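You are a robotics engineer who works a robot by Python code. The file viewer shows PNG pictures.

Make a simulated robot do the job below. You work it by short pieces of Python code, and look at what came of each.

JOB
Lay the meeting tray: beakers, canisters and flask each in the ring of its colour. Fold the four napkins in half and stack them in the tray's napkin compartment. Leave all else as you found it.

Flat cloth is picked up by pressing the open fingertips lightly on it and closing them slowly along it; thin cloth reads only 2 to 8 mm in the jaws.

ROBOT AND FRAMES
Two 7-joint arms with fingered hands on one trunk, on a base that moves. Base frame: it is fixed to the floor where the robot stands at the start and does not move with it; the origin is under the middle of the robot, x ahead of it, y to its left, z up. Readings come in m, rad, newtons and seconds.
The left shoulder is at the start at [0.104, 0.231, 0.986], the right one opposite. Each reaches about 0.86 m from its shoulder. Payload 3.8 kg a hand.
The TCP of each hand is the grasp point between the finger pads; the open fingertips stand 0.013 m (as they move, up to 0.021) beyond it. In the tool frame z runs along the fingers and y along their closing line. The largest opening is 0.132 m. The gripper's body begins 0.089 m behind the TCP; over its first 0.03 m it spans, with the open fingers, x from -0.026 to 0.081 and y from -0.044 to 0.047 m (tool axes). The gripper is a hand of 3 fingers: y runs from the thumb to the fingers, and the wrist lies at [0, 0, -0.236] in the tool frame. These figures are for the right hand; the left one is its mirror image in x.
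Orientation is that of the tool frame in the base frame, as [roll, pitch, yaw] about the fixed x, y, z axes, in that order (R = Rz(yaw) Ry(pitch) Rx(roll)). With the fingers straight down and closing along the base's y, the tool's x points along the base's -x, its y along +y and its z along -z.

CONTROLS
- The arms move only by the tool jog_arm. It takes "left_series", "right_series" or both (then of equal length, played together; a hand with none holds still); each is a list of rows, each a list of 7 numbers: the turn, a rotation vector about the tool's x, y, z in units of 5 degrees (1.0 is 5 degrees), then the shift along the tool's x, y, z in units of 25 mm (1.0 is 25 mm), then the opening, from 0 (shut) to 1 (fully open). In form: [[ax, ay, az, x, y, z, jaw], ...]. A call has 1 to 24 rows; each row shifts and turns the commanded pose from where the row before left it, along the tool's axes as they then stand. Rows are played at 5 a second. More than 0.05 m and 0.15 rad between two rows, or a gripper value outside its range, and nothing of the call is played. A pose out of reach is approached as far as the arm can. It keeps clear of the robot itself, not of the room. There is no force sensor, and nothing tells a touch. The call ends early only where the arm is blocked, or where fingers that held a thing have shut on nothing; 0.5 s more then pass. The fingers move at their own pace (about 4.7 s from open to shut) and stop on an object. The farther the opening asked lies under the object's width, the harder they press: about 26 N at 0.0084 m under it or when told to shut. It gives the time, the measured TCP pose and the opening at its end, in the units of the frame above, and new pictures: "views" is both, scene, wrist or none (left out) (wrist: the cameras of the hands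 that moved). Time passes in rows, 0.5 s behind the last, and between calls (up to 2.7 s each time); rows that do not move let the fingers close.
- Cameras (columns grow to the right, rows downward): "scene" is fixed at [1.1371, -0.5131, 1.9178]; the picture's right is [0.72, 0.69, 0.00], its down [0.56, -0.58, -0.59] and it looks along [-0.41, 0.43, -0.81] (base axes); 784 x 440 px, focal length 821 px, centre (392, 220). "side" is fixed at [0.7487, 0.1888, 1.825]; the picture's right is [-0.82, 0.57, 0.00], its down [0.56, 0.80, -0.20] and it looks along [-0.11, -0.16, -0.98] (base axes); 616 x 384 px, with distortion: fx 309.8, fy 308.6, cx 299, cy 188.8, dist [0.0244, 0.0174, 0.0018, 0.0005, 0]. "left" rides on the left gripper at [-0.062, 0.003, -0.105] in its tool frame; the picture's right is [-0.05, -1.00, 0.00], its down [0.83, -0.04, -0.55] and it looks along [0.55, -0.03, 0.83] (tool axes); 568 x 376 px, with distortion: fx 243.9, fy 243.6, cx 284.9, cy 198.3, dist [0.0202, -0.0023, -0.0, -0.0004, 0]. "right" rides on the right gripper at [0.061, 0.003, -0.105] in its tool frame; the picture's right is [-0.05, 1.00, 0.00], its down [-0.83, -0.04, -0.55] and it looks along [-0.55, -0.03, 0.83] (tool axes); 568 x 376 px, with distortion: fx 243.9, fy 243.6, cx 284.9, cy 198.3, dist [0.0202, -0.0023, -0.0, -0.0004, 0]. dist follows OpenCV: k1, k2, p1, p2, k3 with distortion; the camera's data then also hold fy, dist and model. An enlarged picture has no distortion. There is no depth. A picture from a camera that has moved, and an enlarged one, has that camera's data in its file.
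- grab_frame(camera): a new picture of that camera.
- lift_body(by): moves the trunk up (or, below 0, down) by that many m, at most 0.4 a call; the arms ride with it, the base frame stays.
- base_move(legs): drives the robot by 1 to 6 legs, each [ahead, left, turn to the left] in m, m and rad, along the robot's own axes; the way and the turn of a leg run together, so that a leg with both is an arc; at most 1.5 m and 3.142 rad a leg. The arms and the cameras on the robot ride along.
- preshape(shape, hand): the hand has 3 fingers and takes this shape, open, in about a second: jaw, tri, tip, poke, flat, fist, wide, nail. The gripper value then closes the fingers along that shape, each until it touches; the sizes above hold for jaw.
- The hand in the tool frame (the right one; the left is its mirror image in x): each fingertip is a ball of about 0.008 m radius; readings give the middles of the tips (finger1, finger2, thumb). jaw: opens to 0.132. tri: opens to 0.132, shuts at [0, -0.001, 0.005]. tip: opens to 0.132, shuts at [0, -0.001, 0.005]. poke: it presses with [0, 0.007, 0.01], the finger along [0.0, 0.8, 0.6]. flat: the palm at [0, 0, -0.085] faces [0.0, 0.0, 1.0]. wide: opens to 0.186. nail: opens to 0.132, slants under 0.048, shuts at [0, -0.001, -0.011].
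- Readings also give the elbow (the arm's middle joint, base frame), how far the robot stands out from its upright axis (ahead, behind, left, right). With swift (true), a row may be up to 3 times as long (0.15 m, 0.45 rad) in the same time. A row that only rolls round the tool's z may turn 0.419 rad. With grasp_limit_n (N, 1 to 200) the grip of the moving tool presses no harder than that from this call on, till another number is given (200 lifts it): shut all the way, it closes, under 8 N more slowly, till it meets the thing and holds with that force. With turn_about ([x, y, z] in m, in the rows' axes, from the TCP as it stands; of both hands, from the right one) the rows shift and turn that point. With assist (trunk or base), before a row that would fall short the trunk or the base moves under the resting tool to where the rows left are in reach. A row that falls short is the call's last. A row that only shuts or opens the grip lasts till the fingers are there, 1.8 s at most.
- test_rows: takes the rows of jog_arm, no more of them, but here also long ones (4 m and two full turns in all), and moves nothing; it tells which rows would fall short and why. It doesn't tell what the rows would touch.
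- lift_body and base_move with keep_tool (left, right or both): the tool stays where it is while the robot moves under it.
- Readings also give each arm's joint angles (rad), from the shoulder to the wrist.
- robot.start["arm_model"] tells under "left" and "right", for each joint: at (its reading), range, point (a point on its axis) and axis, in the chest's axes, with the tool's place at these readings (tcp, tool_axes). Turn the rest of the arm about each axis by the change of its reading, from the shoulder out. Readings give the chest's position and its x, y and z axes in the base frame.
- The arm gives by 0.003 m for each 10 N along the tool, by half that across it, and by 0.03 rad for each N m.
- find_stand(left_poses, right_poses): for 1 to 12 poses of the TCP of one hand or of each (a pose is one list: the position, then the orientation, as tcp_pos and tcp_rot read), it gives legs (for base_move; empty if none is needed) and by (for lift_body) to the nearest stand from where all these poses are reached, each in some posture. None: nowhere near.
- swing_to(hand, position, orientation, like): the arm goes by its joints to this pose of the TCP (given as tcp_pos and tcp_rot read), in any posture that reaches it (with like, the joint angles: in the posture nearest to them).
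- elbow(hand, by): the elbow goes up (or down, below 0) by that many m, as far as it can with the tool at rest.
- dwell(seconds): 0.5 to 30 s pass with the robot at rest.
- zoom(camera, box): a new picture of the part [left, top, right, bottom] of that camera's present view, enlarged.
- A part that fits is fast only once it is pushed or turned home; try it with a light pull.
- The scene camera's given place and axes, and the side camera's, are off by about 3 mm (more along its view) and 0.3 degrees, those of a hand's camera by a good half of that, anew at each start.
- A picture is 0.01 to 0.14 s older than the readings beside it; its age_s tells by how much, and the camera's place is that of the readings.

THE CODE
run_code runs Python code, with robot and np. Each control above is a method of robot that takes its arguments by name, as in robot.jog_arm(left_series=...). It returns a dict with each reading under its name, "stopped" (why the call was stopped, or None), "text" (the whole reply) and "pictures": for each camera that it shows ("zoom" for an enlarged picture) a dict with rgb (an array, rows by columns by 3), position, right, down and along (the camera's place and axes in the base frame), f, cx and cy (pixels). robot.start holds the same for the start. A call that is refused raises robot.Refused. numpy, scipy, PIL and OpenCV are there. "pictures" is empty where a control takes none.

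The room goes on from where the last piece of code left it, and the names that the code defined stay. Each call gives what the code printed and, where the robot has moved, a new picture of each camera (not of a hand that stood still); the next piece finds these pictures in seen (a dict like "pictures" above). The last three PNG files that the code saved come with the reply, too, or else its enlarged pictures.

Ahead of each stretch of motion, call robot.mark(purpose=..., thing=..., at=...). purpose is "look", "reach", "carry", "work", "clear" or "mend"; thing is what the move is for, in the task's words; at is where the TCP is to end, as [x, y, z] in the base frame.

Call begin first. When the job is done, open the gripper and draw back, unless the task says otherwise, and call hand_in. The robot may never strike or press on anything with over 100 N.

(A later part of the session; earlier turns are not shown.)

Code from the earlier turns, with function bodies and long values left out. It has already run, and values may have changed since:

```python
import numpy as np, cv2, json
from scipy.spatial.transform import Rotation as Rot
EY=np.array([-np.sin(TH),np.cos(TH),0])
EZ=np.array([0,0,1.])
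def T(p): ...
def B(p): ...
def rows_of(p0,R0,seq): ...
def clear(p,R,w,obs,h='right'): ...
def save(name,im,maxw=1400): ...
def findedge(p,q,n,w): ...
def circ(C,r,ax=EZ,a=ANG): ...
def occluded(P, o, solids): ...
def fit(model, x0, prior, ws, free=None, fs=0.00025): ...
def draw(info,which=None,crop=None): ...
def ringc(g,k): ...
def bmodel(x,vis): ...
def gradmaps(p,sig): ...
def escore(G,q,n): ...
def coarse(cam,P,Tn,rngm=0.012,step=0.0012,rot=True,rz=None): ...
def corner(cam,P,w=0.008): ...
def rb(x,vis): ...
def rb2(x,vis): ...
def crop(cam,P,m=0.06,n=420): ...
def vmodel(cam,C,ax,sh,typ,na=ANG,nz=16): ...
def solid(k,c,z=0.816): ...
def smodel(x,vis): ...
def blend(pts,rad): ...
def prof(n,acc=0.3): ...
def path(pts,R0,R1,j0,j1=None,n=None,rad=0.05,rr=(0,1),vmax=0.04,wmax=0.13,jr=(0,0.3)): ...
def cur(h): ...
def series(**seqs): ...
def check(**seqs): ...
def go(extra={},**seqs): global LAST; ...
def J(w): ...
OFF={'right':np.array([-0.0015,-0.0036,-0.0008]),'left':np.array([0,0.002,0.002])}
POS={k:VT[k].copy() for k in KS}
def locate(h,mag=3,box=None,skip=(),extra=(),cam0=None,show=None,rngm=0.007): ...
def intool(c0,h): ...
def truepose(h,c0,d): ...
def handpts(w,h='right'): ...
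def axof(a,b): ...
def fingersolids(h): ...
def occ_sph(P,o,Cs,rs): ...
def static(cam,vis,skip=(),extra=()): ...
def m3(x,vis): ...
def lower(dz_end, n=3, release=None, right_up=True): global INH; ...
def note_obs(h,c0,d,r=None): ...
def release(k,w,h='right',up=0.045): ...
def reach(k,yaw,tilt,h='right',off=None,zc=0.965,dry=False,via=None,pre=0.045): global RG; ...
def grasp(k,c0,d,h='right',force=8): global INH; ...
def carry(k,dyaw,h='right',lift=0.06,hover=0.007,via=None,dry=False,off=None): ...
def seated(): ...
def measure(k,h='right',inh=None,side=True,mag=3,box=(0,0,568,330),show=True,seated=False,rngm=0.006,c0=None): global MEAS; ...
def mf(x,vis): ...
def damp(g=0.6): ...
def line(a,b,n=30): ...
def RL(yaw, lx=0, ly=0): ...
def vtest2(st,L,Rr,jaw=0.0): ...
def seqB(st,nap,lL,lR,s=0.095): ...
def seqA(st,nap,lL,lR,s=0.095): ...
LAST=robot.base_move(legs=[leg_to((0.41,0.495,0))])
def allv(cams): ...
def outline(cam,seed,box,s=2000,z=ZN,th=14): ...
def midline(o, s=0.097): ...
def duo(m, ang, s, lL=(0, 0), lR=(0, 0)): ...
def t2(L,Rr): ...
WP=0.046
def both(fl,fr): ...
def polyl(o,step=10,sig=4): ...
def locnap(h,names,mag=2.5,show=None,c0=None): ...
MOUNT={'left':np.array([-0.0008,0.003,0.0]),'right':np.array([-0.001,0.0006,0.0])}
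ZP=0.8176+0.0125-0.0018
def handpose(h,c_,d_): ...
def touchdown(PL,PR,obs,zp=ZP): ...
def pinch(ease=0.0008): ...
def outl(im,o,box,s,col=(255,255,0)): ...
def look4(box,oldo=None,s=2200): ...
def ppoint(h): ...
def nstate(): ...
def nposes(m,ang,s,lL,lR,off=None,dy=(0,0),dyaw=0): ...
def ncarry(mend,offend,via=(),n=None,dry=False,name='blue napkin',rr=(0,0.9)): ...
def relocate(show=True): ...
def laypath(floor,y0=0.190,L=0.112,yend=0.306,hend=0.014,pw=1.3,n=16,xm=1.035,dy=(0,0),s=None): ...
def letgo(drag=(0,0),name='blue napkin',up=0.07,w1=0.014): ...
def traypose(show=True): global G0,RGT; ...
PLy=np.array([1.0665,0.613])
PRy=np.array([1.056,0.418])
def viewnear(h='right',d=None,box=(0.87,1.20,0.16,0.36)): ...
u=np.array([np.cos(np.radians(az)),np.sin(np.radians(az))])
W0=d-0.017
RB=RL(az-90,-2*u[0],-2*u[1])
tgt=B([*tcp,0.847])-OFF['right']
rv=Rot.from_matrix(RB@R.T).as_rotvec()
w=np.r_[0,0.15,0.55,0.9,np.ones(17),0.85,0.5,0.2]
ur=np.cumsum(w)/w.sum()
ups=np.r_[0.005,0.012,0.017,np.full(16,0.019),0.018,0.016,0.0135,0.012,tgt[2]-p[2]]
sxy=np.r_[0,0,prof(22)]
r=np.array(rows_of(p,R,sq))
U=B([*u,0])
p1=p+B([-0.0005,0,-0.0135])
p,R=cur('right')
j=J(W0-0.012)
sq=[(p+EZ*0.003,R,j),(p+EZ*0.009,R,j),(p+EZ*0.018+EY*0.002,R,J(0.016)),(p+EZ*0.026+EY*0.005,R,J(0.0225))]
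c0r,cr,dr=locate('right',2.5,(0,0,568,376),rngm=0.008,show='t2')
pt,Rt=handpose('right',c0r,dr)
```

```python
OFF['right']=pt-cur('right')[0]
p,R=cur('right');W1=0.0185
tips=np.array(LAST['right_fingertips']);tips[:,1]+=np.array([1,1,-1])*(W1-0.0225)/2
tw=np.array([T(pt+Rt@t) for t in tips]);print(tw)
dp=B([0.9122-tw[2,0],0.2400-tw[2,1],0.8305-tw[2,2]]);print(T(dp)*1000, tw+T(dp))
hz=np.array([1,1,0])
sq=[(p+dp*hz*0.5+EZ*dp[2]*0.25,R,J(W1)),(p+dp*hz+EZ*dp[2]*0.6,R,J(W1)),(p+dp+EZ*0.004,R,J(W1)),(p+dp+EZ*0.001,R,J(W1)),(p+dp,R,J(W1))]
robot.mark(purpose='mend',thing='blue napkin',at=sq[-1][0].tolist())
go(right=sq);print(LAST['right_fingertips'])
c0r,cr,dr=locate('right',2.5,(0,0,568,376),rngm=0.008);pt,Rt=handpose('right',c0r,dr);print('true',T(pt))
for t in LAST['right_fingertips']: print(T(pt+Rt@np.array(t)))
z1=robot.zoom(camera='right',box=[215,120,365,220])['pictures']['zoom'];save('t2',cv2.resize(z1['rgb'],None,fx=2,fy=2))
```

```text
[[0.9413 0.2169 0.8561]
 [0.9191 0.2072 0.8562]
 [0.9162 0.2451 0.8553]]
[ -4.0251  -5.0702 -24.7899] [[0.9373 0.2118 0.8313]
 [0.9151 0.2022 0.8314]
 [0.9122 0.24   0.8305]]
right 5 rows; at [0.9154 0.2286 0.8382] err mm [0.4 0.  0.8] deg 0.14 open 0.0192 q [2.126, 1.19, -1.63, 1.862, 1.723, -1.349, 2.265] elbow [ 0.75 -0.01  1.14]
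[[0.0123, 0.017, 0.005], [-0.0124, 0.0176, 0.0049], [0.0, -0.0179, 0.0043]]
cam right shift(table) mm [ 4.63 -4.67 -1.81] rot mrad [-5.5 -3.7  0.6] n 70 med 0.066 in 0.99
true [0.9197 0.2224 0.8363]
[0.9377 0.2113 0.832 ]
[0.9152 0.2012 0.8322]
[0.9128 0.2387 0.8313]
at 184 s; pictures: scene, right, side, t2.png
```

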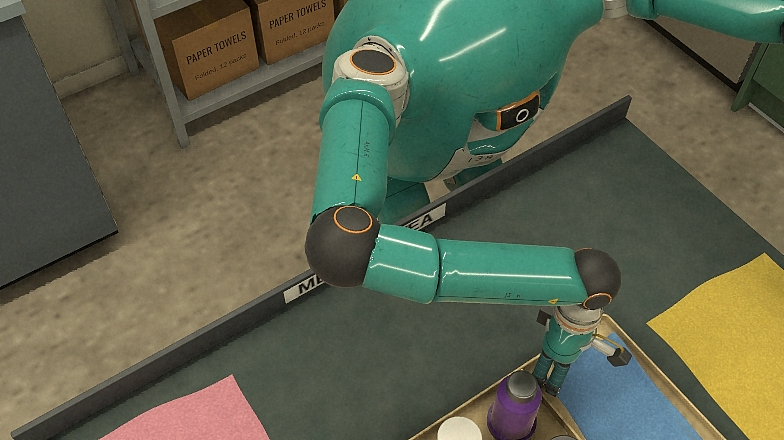

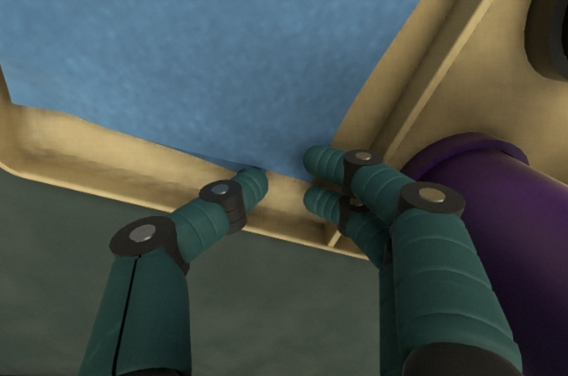

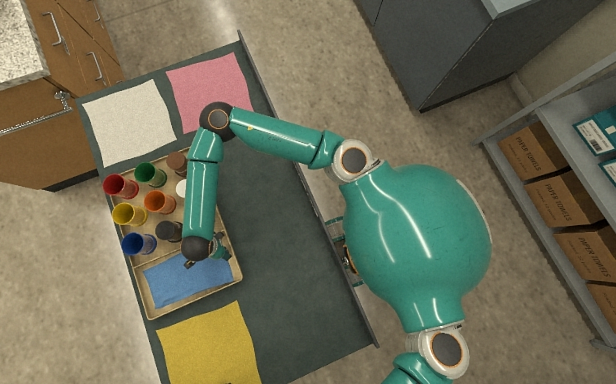

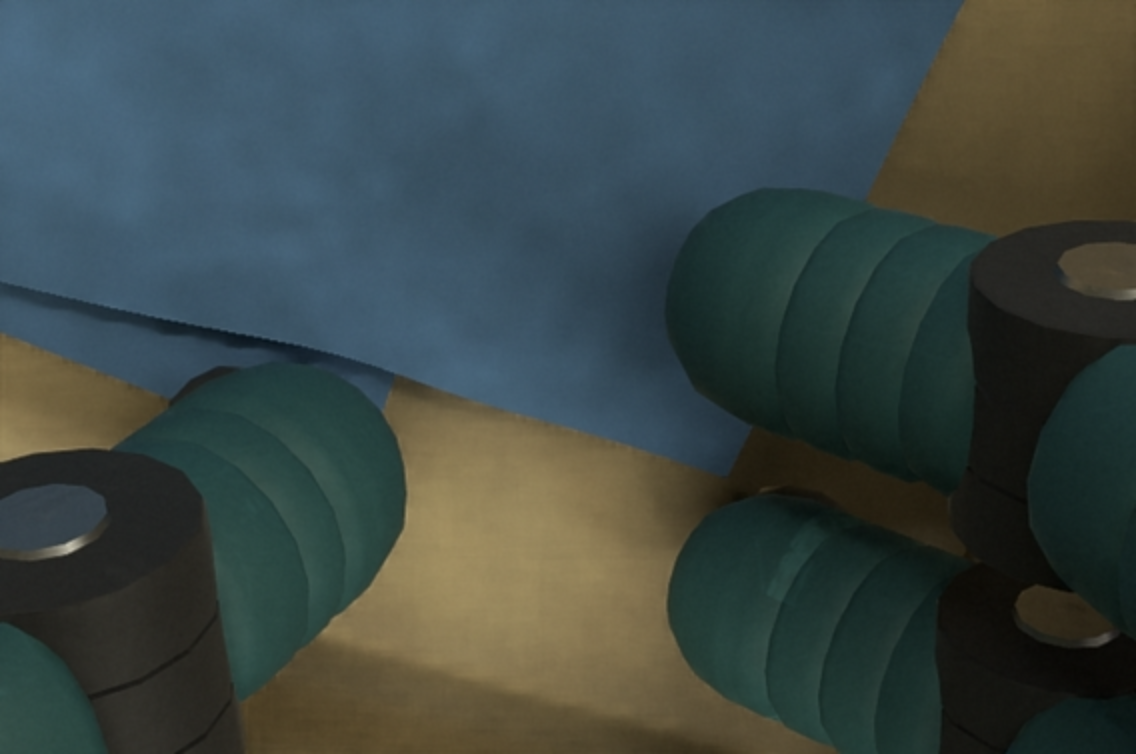

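```python
p,R=cur('right');th=p+R@np.array([0,-0.0179,0.0123])
Q=Rot.from_rotvec(R[:,0]*np.radians(1.8)).as_matrix()
f=p+R@np.array([0,0.017,0.013]);print('finger dz',((th+Q@(f-th))-f)[2]*1000)
p1=th+Q@(p-th);R1=Q@R
sq=[(p1,R1,J(W1)),(p1+U*0.0015,R1,J(W1-0.0031)),(p1+U*0.003,R1,J(W1-0.0062))]
def rep(tag='t2'):
    global c0r,cr,dr,pt,Rt
    print(LAST['right_fingertips'])
    c0r,cr,dr=locate('right',2.5,(0,0,568,376),rngm=0.008);pt,Rt=handpose('right',c0r,dr);print('true',T(pt),[T(pt+Rt@np.array(t)) for t in LAST['right_fingertips']])
    z1=robot.zoom(camera='right',box=[215,120,365,220])['pictures']['zoom'];save(tag,cv2.resize(z1['rgb'],None,fx=2,fy=2))
    viewnear('right',dr,box=(0.88,1.0,0.18,0.36))
if ((th+Q@(f-th))-f)[2]<0:
    go(dict(grasp_limit_n=8),right=sq);rep()
```

```text
finger dz -1.0965883150763078
right 3 rows; at [0.9169 0.226  0.8365] err mm [ 0.2  0.5 -1.1] deg 0.1 open 0.0135 q [2.112, 1.208, -1.623, 1.85, 1.74, -1.333, 2.232] elbow [ 0.75 -0.01  1.14]
[[0.0124, 0.0096, 0.003], [-0.0119, 0.0094, 0.0017], [0.0001, -0.0087, 0.0004]]
cam right shift(table) mm [ 4.21 -4.15 -1.56] rot mrad [-6.9 -5.7  1.4] n 70 med 0.072 in 0.97
true [0.921  0.2201 0.8348] [array([0.9362, 0.216 , 0.8319]), array([0.9137, 0.2068, 0.8332]), array([0.9177, 0.2281, 0.8343])]
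at 185 s; pictures: scene, right, side, t2.png, t1.png
```

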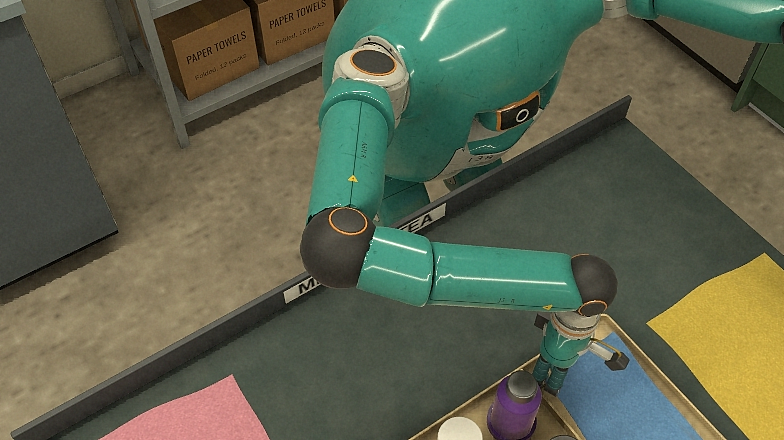

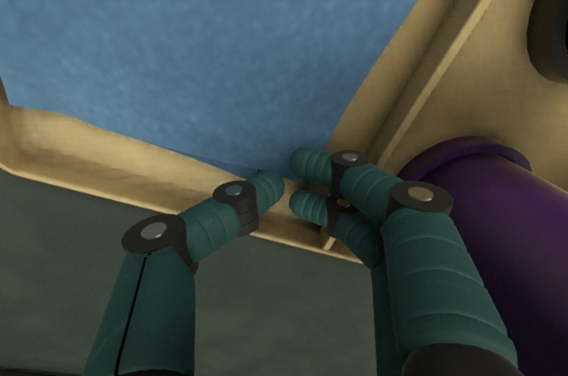

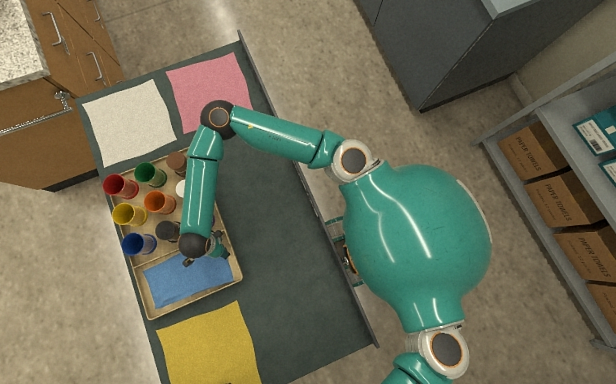

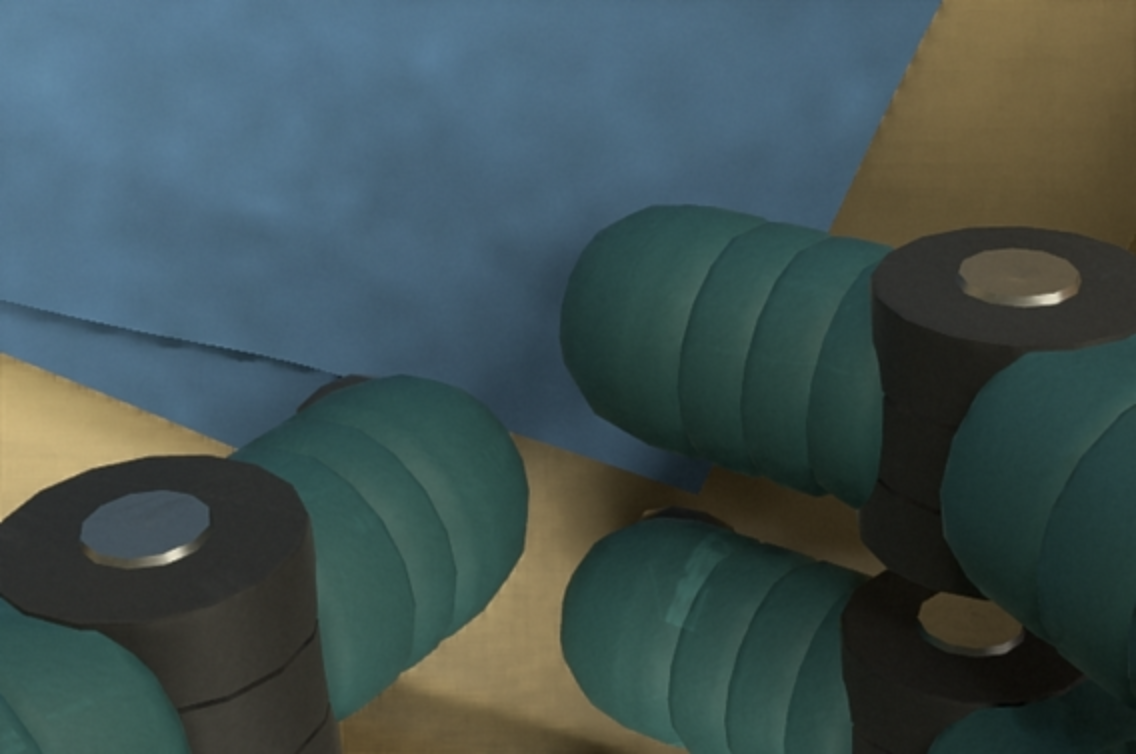

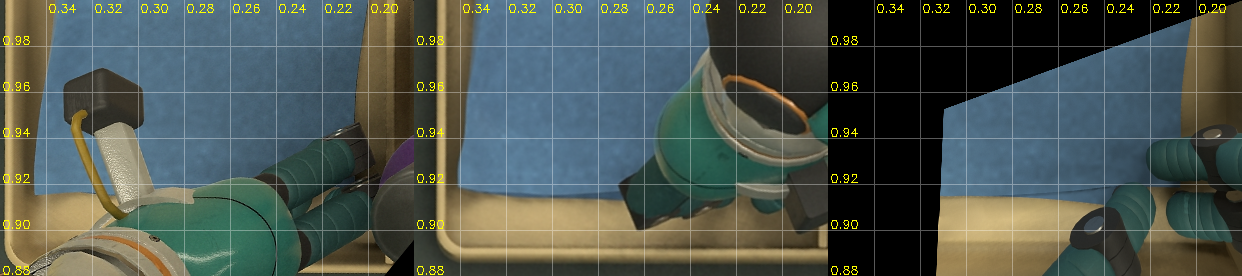

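```python
p,R=cur('right');W1=0.021
sq=[(p+EZ*0.005,R,J(0.0123)),(p+EZ*0.010-U*0.002,R,J(0.017)),(p+EZ*0.011-U*0.003,R,J(W1))]
go(right=sq);rep()
```

```text
right 3 rows; at [0.9152 0.2278 0.8467] err mm [-0.4 -1.  -0.8] deg 0.08 open 0.0209 q [2.124, 1.211, -1.609, 1.855, 1.756, -1.353, 2.236] elbow [ 0.75 -0.01  1.14]
[[0.0113, 0.0185, 0.0045], [-0.0122, 0.0206, 0.006], [-0.0004, -0.0185, 0.0042]]
cam right shift(table) mm [ 4.38 -4.24 -2.02] rot mrad [-6.7 -5.   1.1] n 71 med 0.055 in 0.97
true [0.9195 0.2218 0.8445] [array([0.9371, 0.2091, 0.8403]), array([0.9163, 0.198 , 0.8388]), array([0.9119, 0.2387, 0.8401])]
at 186 s; pictures: scene, right, side, t2.png, t1.png
```

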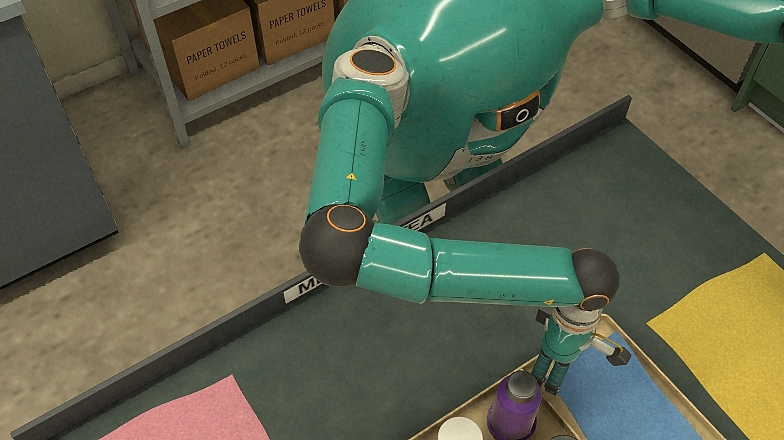

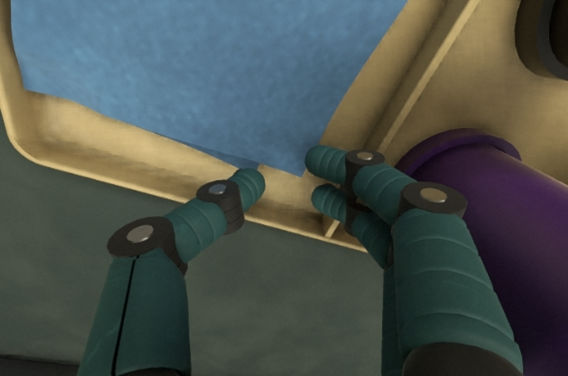

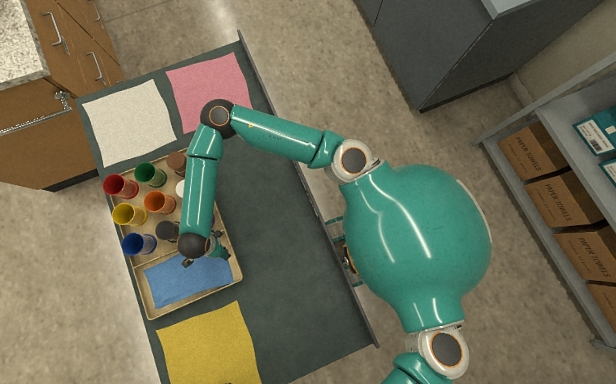

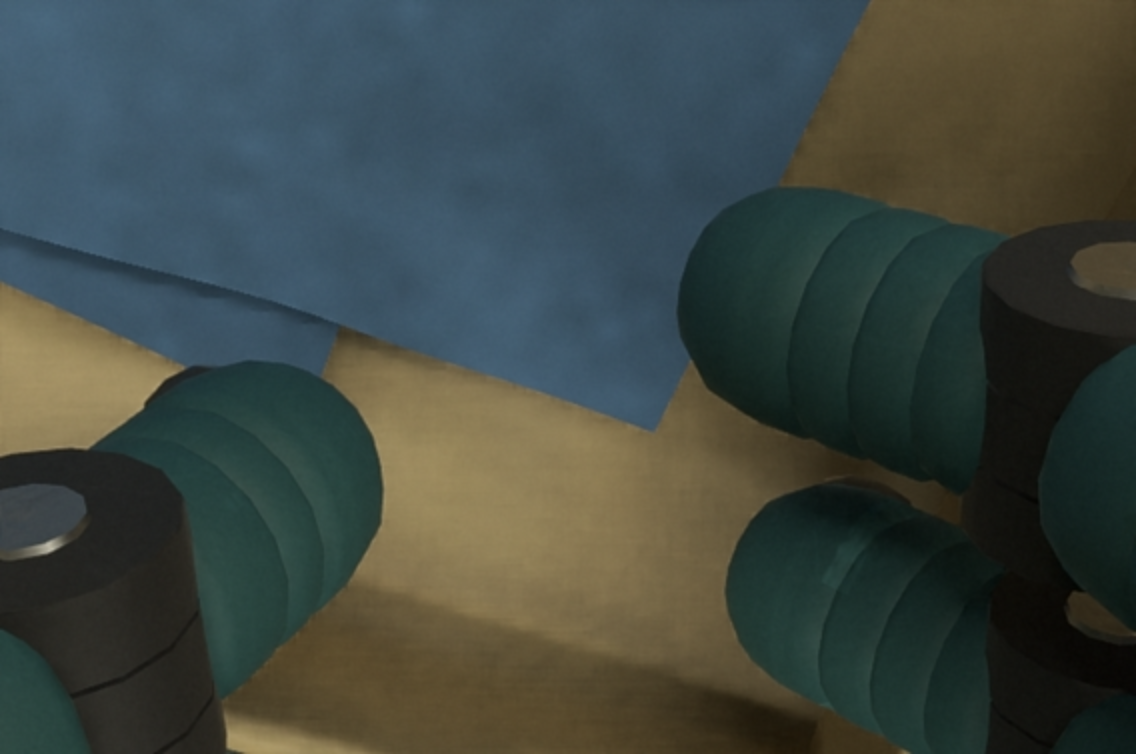

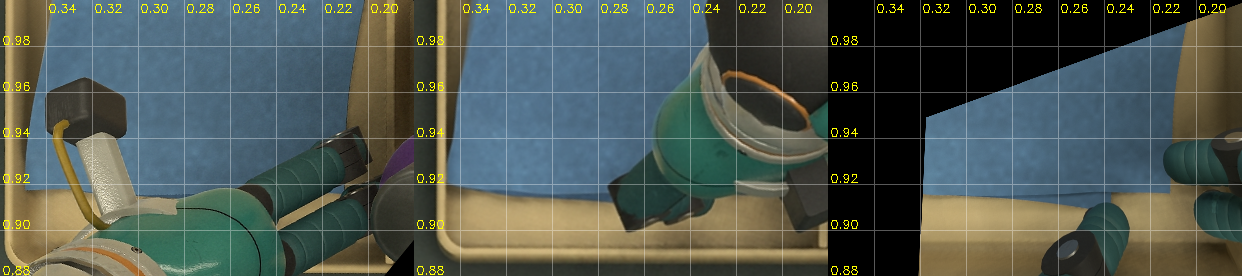

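```python
p,R=cur('right');tw=np.array([T(pt+Rt@np.array(t)) for t in LAST['right_fingertips']])
# take back 1 deg of the roll, as the thumb curls up more than the fingers
th=p+R@np.array([0,-0.0185,0.0123]);Q=Rot.from_rotvec(R[:,0]*np.radians(-1.2)).as_matrix();R1=Q@R
dp=B([0.9127-tw[2,0],0.2452-tw[2,1],0.8293-tw[2,2]]);p1=th+Q@(p-th)+dp;print(T(dp)*1000)
sq=[(p1+EZ*0.006,R1,J(W1)),(p1+EZ*0.002,R1,J(W1)),(p1,R1,J(W1)),
    (p1+U*0.003-EZ*0.002,R1,J(0.0175)),(p1+U*0.0075-EZ*0.0038,R1,J(0.014)),(p1+U*0.0105-EZ*0.004,R1,J(0.0105)),(p1+U*0.013-EZ*0.004,R1,J(0.007))]
go(dict(grasp_limit_n=12),right=sq);rep()
```

```text
[  0.7651   6.5395 -10.8328]
right 7 rows; at [0.9209 0.2245 0.8344] err mm [-0.2  1.9  2.1] deg 0.31 open 0.0075 q [2.103, 1.199, -1.616, 1.841, 1.719, -1.34, 2.234] elbow [ 0.75 -0.01  1.14]
[[0.0119, 0.0074, 0.0027], [-0.0116, 0.0049, 0.002], [0.0, -0.005, 0.0004]]
cam right shift(table) mm [ 4.04 -3.89 -1.83] rot mrad [-6.6 -5.3  1.1] n 76 med 0.068 in 0.93
true [0.9248 0.2189 0.8324] [array([0.9387, 0.2166, 0.83  ]), array([0.9161, 0.2098, 0.8305]), array([0.9228, 0.2235, 0.8319])]
at 188 s; pictures: scene, right, side, t2.png, t1.png
```

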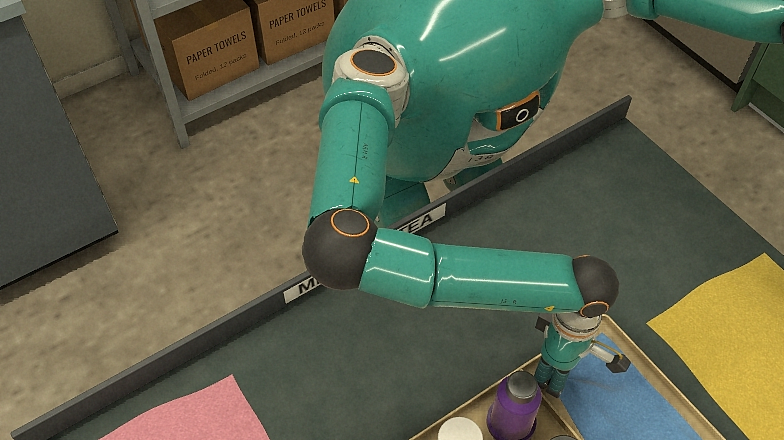

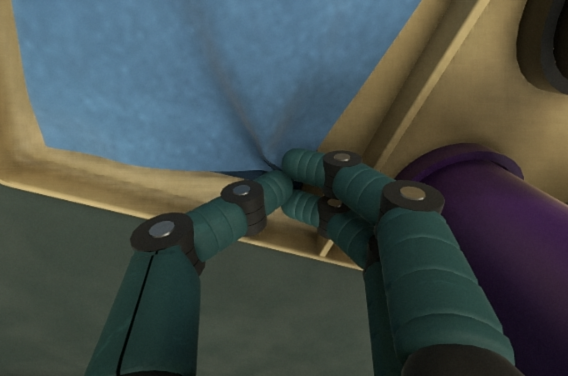

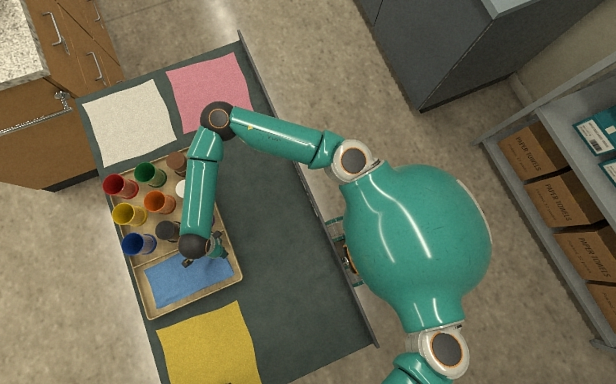

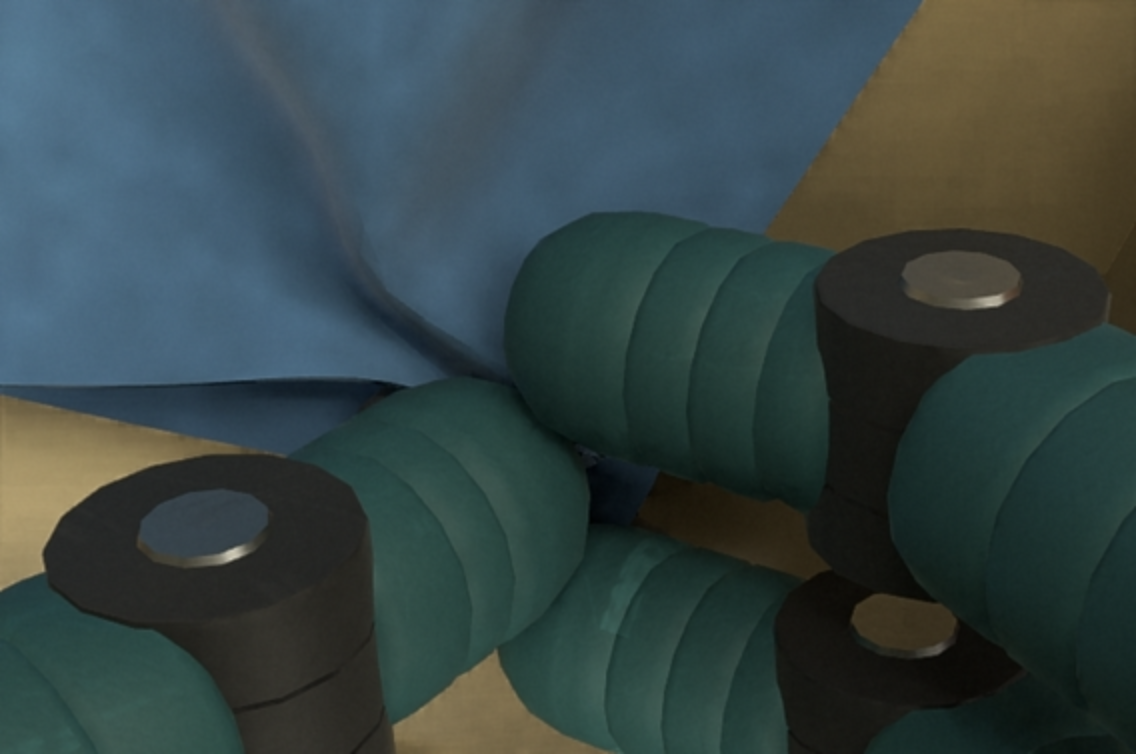

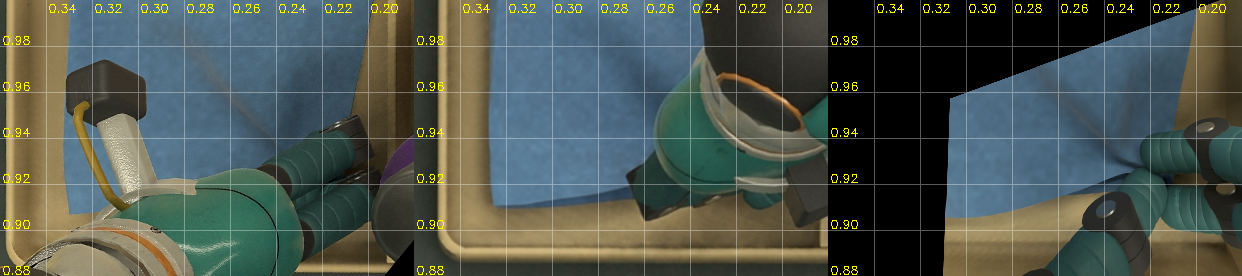

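```python
p,R=cur('right')
sq=[(p+EZ*0.005,R,J(0.007)),(p+EZ*0.012,R,J(0.011)),(p+EZ*0.022+EY*0.003,R,J(0.017)),(p+EZ*0.032+EY*0.008,R,J(0.023))]
robot.mark(purpose='clear',thing='blue napkin',at=sq[-1][0].tolist())
go(right=sq);print(LAST['right_fingertips'])
c0r,cr,dr=locate('right',2.5,(0,0,568,376),rngm=0.008,show='t2');pt,Rt=handpose('right',c0r,dr);print('true',T(pt))
c=viewnear('right',dr)
```

```text
right 4 rows; at [0.9213 0.2309 0.8646] err mm [ 0.5 -1.6 -1.8] deg 0.14 open 0.0221 q [2.147, 1.197, -1.581, 1.833, 1.765, -1.405, 2.238] elbow [ 0.75 -0.01  1.15]
[[0.012, 0.0185, 0.005], [-0.0121, 0.0188, 0.0068], [-0.0001, -0.0199, 0.0037]]
cam right shift(table) mm [ 4.26 -3.09 -1.91] rot mrad [-9.4 -3.8 -0.8] n 98 med 0.058 in 0.97
true [0.9253 0.2259 0.8627]
at 189 s; pictures: scene, right, side, t2.png, t1.png
```

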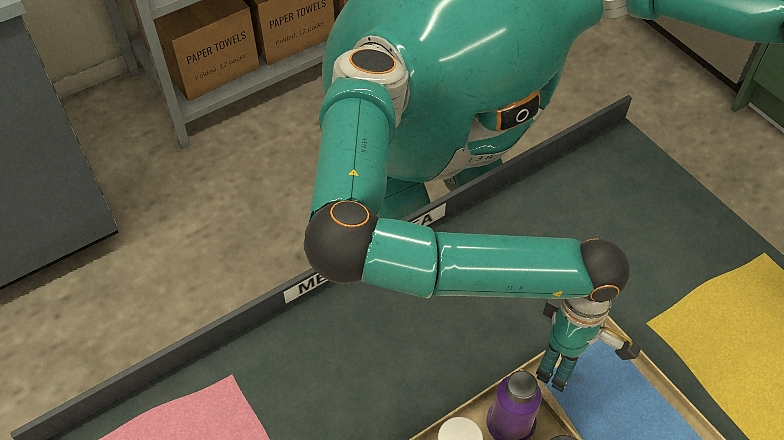

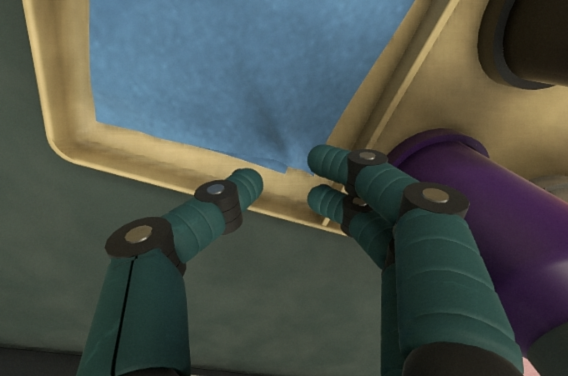

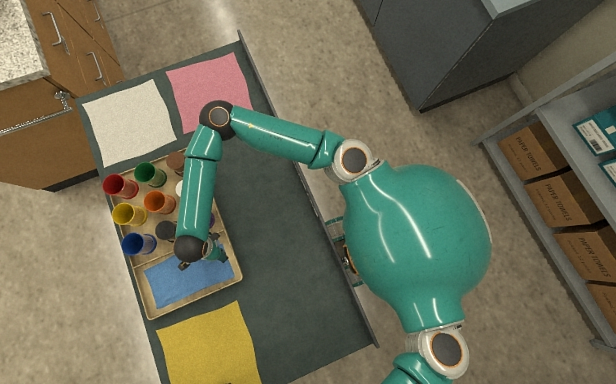

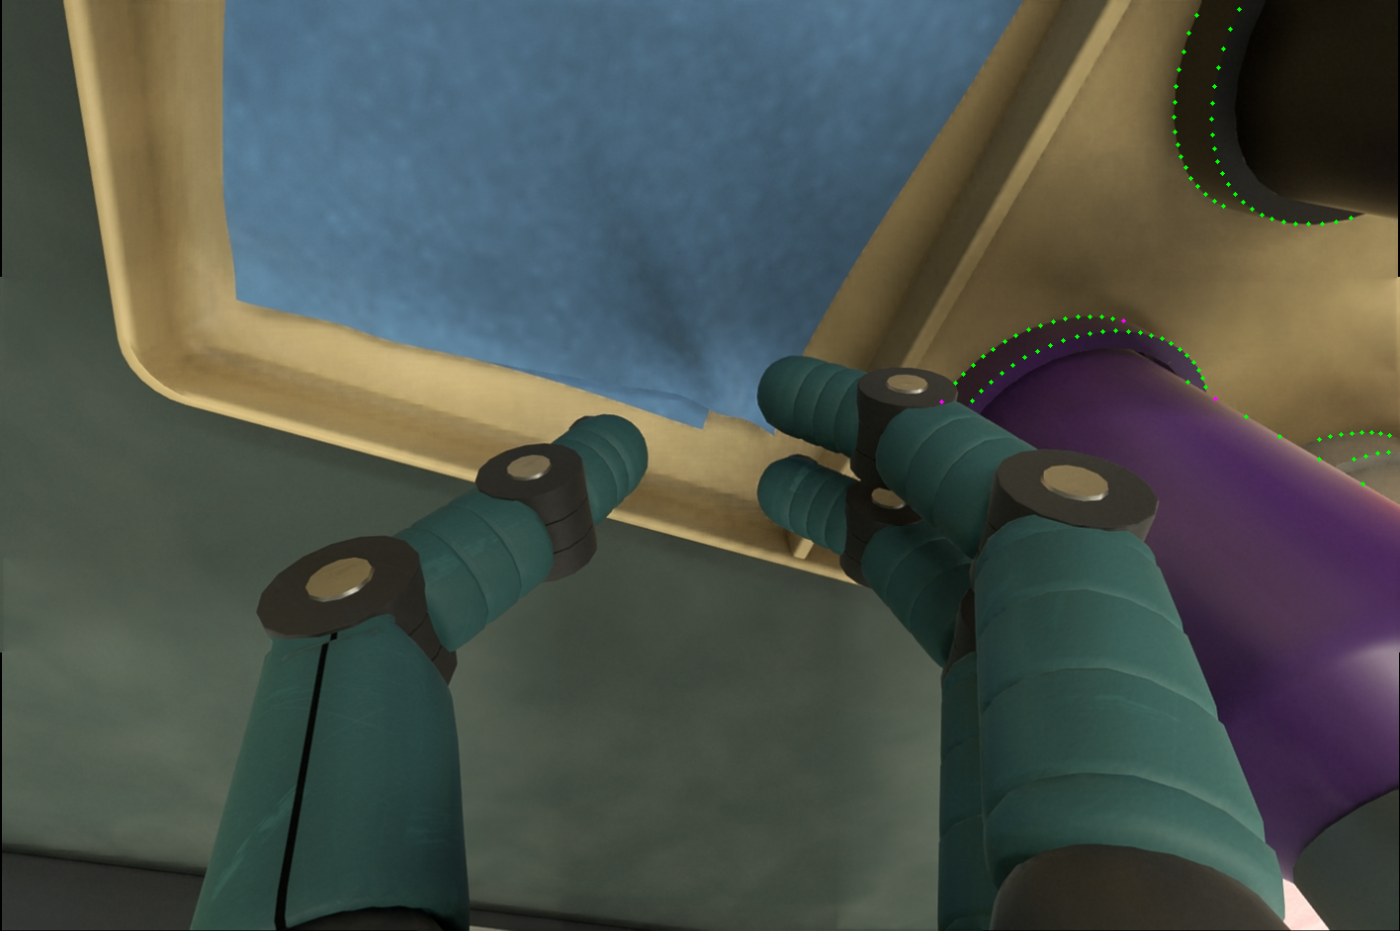

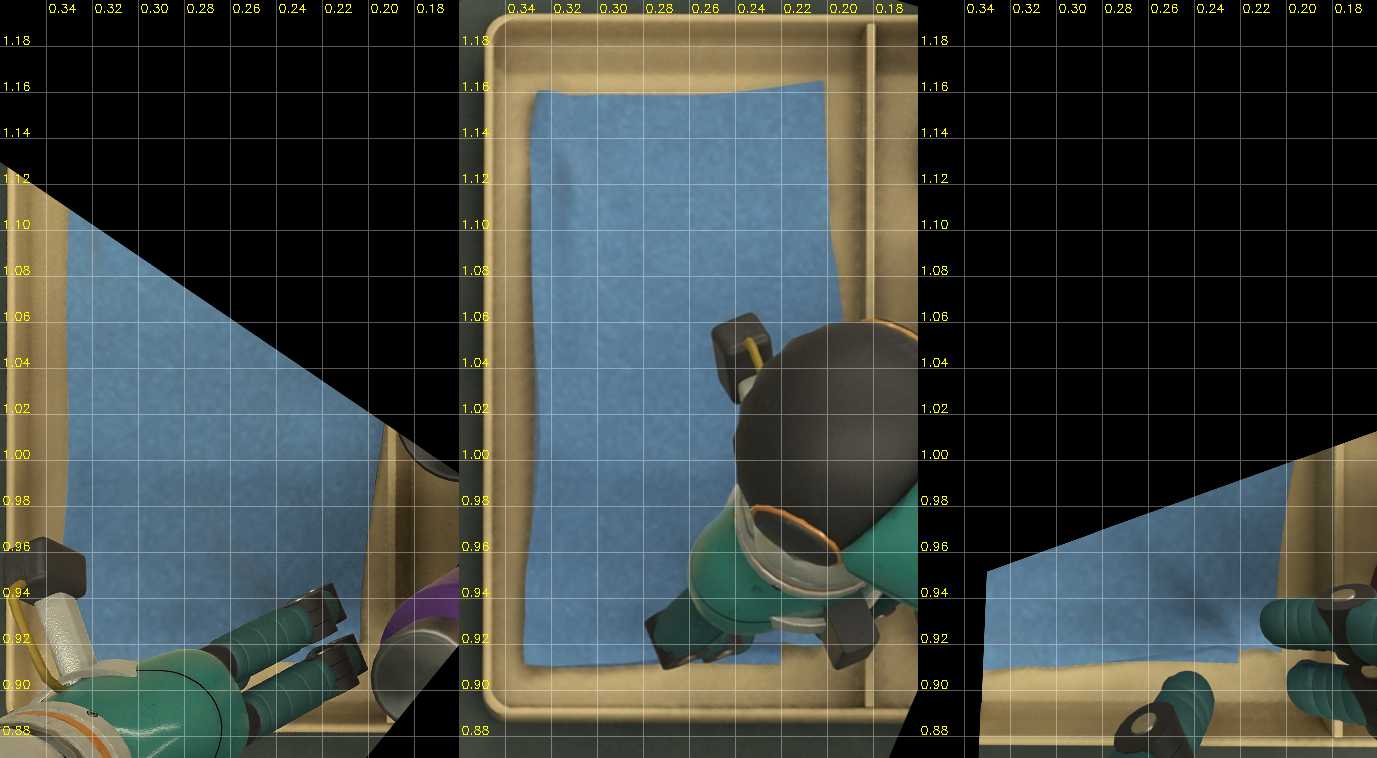

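```python
OFF['right']=pt-cur('right')[0]
p,R=cur('right');ang=np.degrees(np.arctan2(*(PLy-PRy)[::-1]));print(ang,PLy,PRy)
tgt=B([*PRy,0.846])-OFF['right'];R1=RL(ang-180)
v1=p+(tgt-p)*0.15;v1[2]=0.882;v2=p+(tgt-p)*0.85;v2[2]=0.882
sq=path([p,v1,v2,tgt],R,R1,J(0.023),J(WP),rad=0.04,wmax=0.14,jr=(0.1,0.6))
print(len(sq),check(right=sq),min((clear(pp+OFF['right'],RR_,jj*0.132,POS) for pp,RR_,jj in sq),key=lambda x:x[0]),[(round(T(s[0])[1],3),round(T(s[0])[2],3)) for s in sq])
robot.mark(purpose='reach',thing='yellow napkin',at=(B([*PRy,ZP])-OFF['right']).tolist())
go(right=sq)
obs={}
for h in('left','right'):
    OFF[h]=OFF[h]-cur(h)[1]@MOUNT[h]
    c0,c,d=locnap(h,['yellow'],show='loc_'+h);obs[h]=(c0,d);pt,Rt=handpose(h,c0,d);OFF[h]=pt-cur(h)[0];print(h,T(pt),T(OFF[h])*1000)
```

```text
86.91781917547188 [1.0665 0.613 ] [1.056 0.418]
11 every row is in reach (np.float64(0.02652921037994832), 'purple') [(np.float64(0.237), np.float64(0.868)), (np.float64(0.251), np.float64(0.875)), (np.float64(0.272), np.float64(0.88)), (np.float64(0.295), np.float64(0.882)), (np.float64(0.319), np.float64(0.882)), (np.float64(0.342), np.float64(0.882)), (np.float64(0.365), np.float64(0.882)), (np.float64(0.388), np.float64(0.877)), (np.float64(0.407), np.float64(0.865)), (np.float64(0.419), np.float64(0.853)), (np.float64(0.423), np.float64(0.848))]
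right 11 rows; at [1.0515 0.4237 0.8467] err mm [-0.6  0.7 -1.2] deg 0.35 open 0.0452 q [2.128, 0.361, -1.47, 0.672, 1.744, -1.529, 0.806] elbow [0.82 0.24 1.09]
cam left shift mm [7.68 7.06 2.91] rot [-1.9 -1.3  0.9] n 37 med 0.046 in 0.97
left [1.0687 0.6125 0.8485] [4.9085 7.8011 3.0301]
cam right shift mm [ 6.24 -4.48 -1.34] rot [-5.9  1.7 -0.4] n 52 med 0.043 in 1.0
right [1.0581 0.4176 0.8457] [ 6.5826 -6.1202 -0.964 ]
at 192 s; pictures: scene, right, side, loc_left.png, loc_right.png
```

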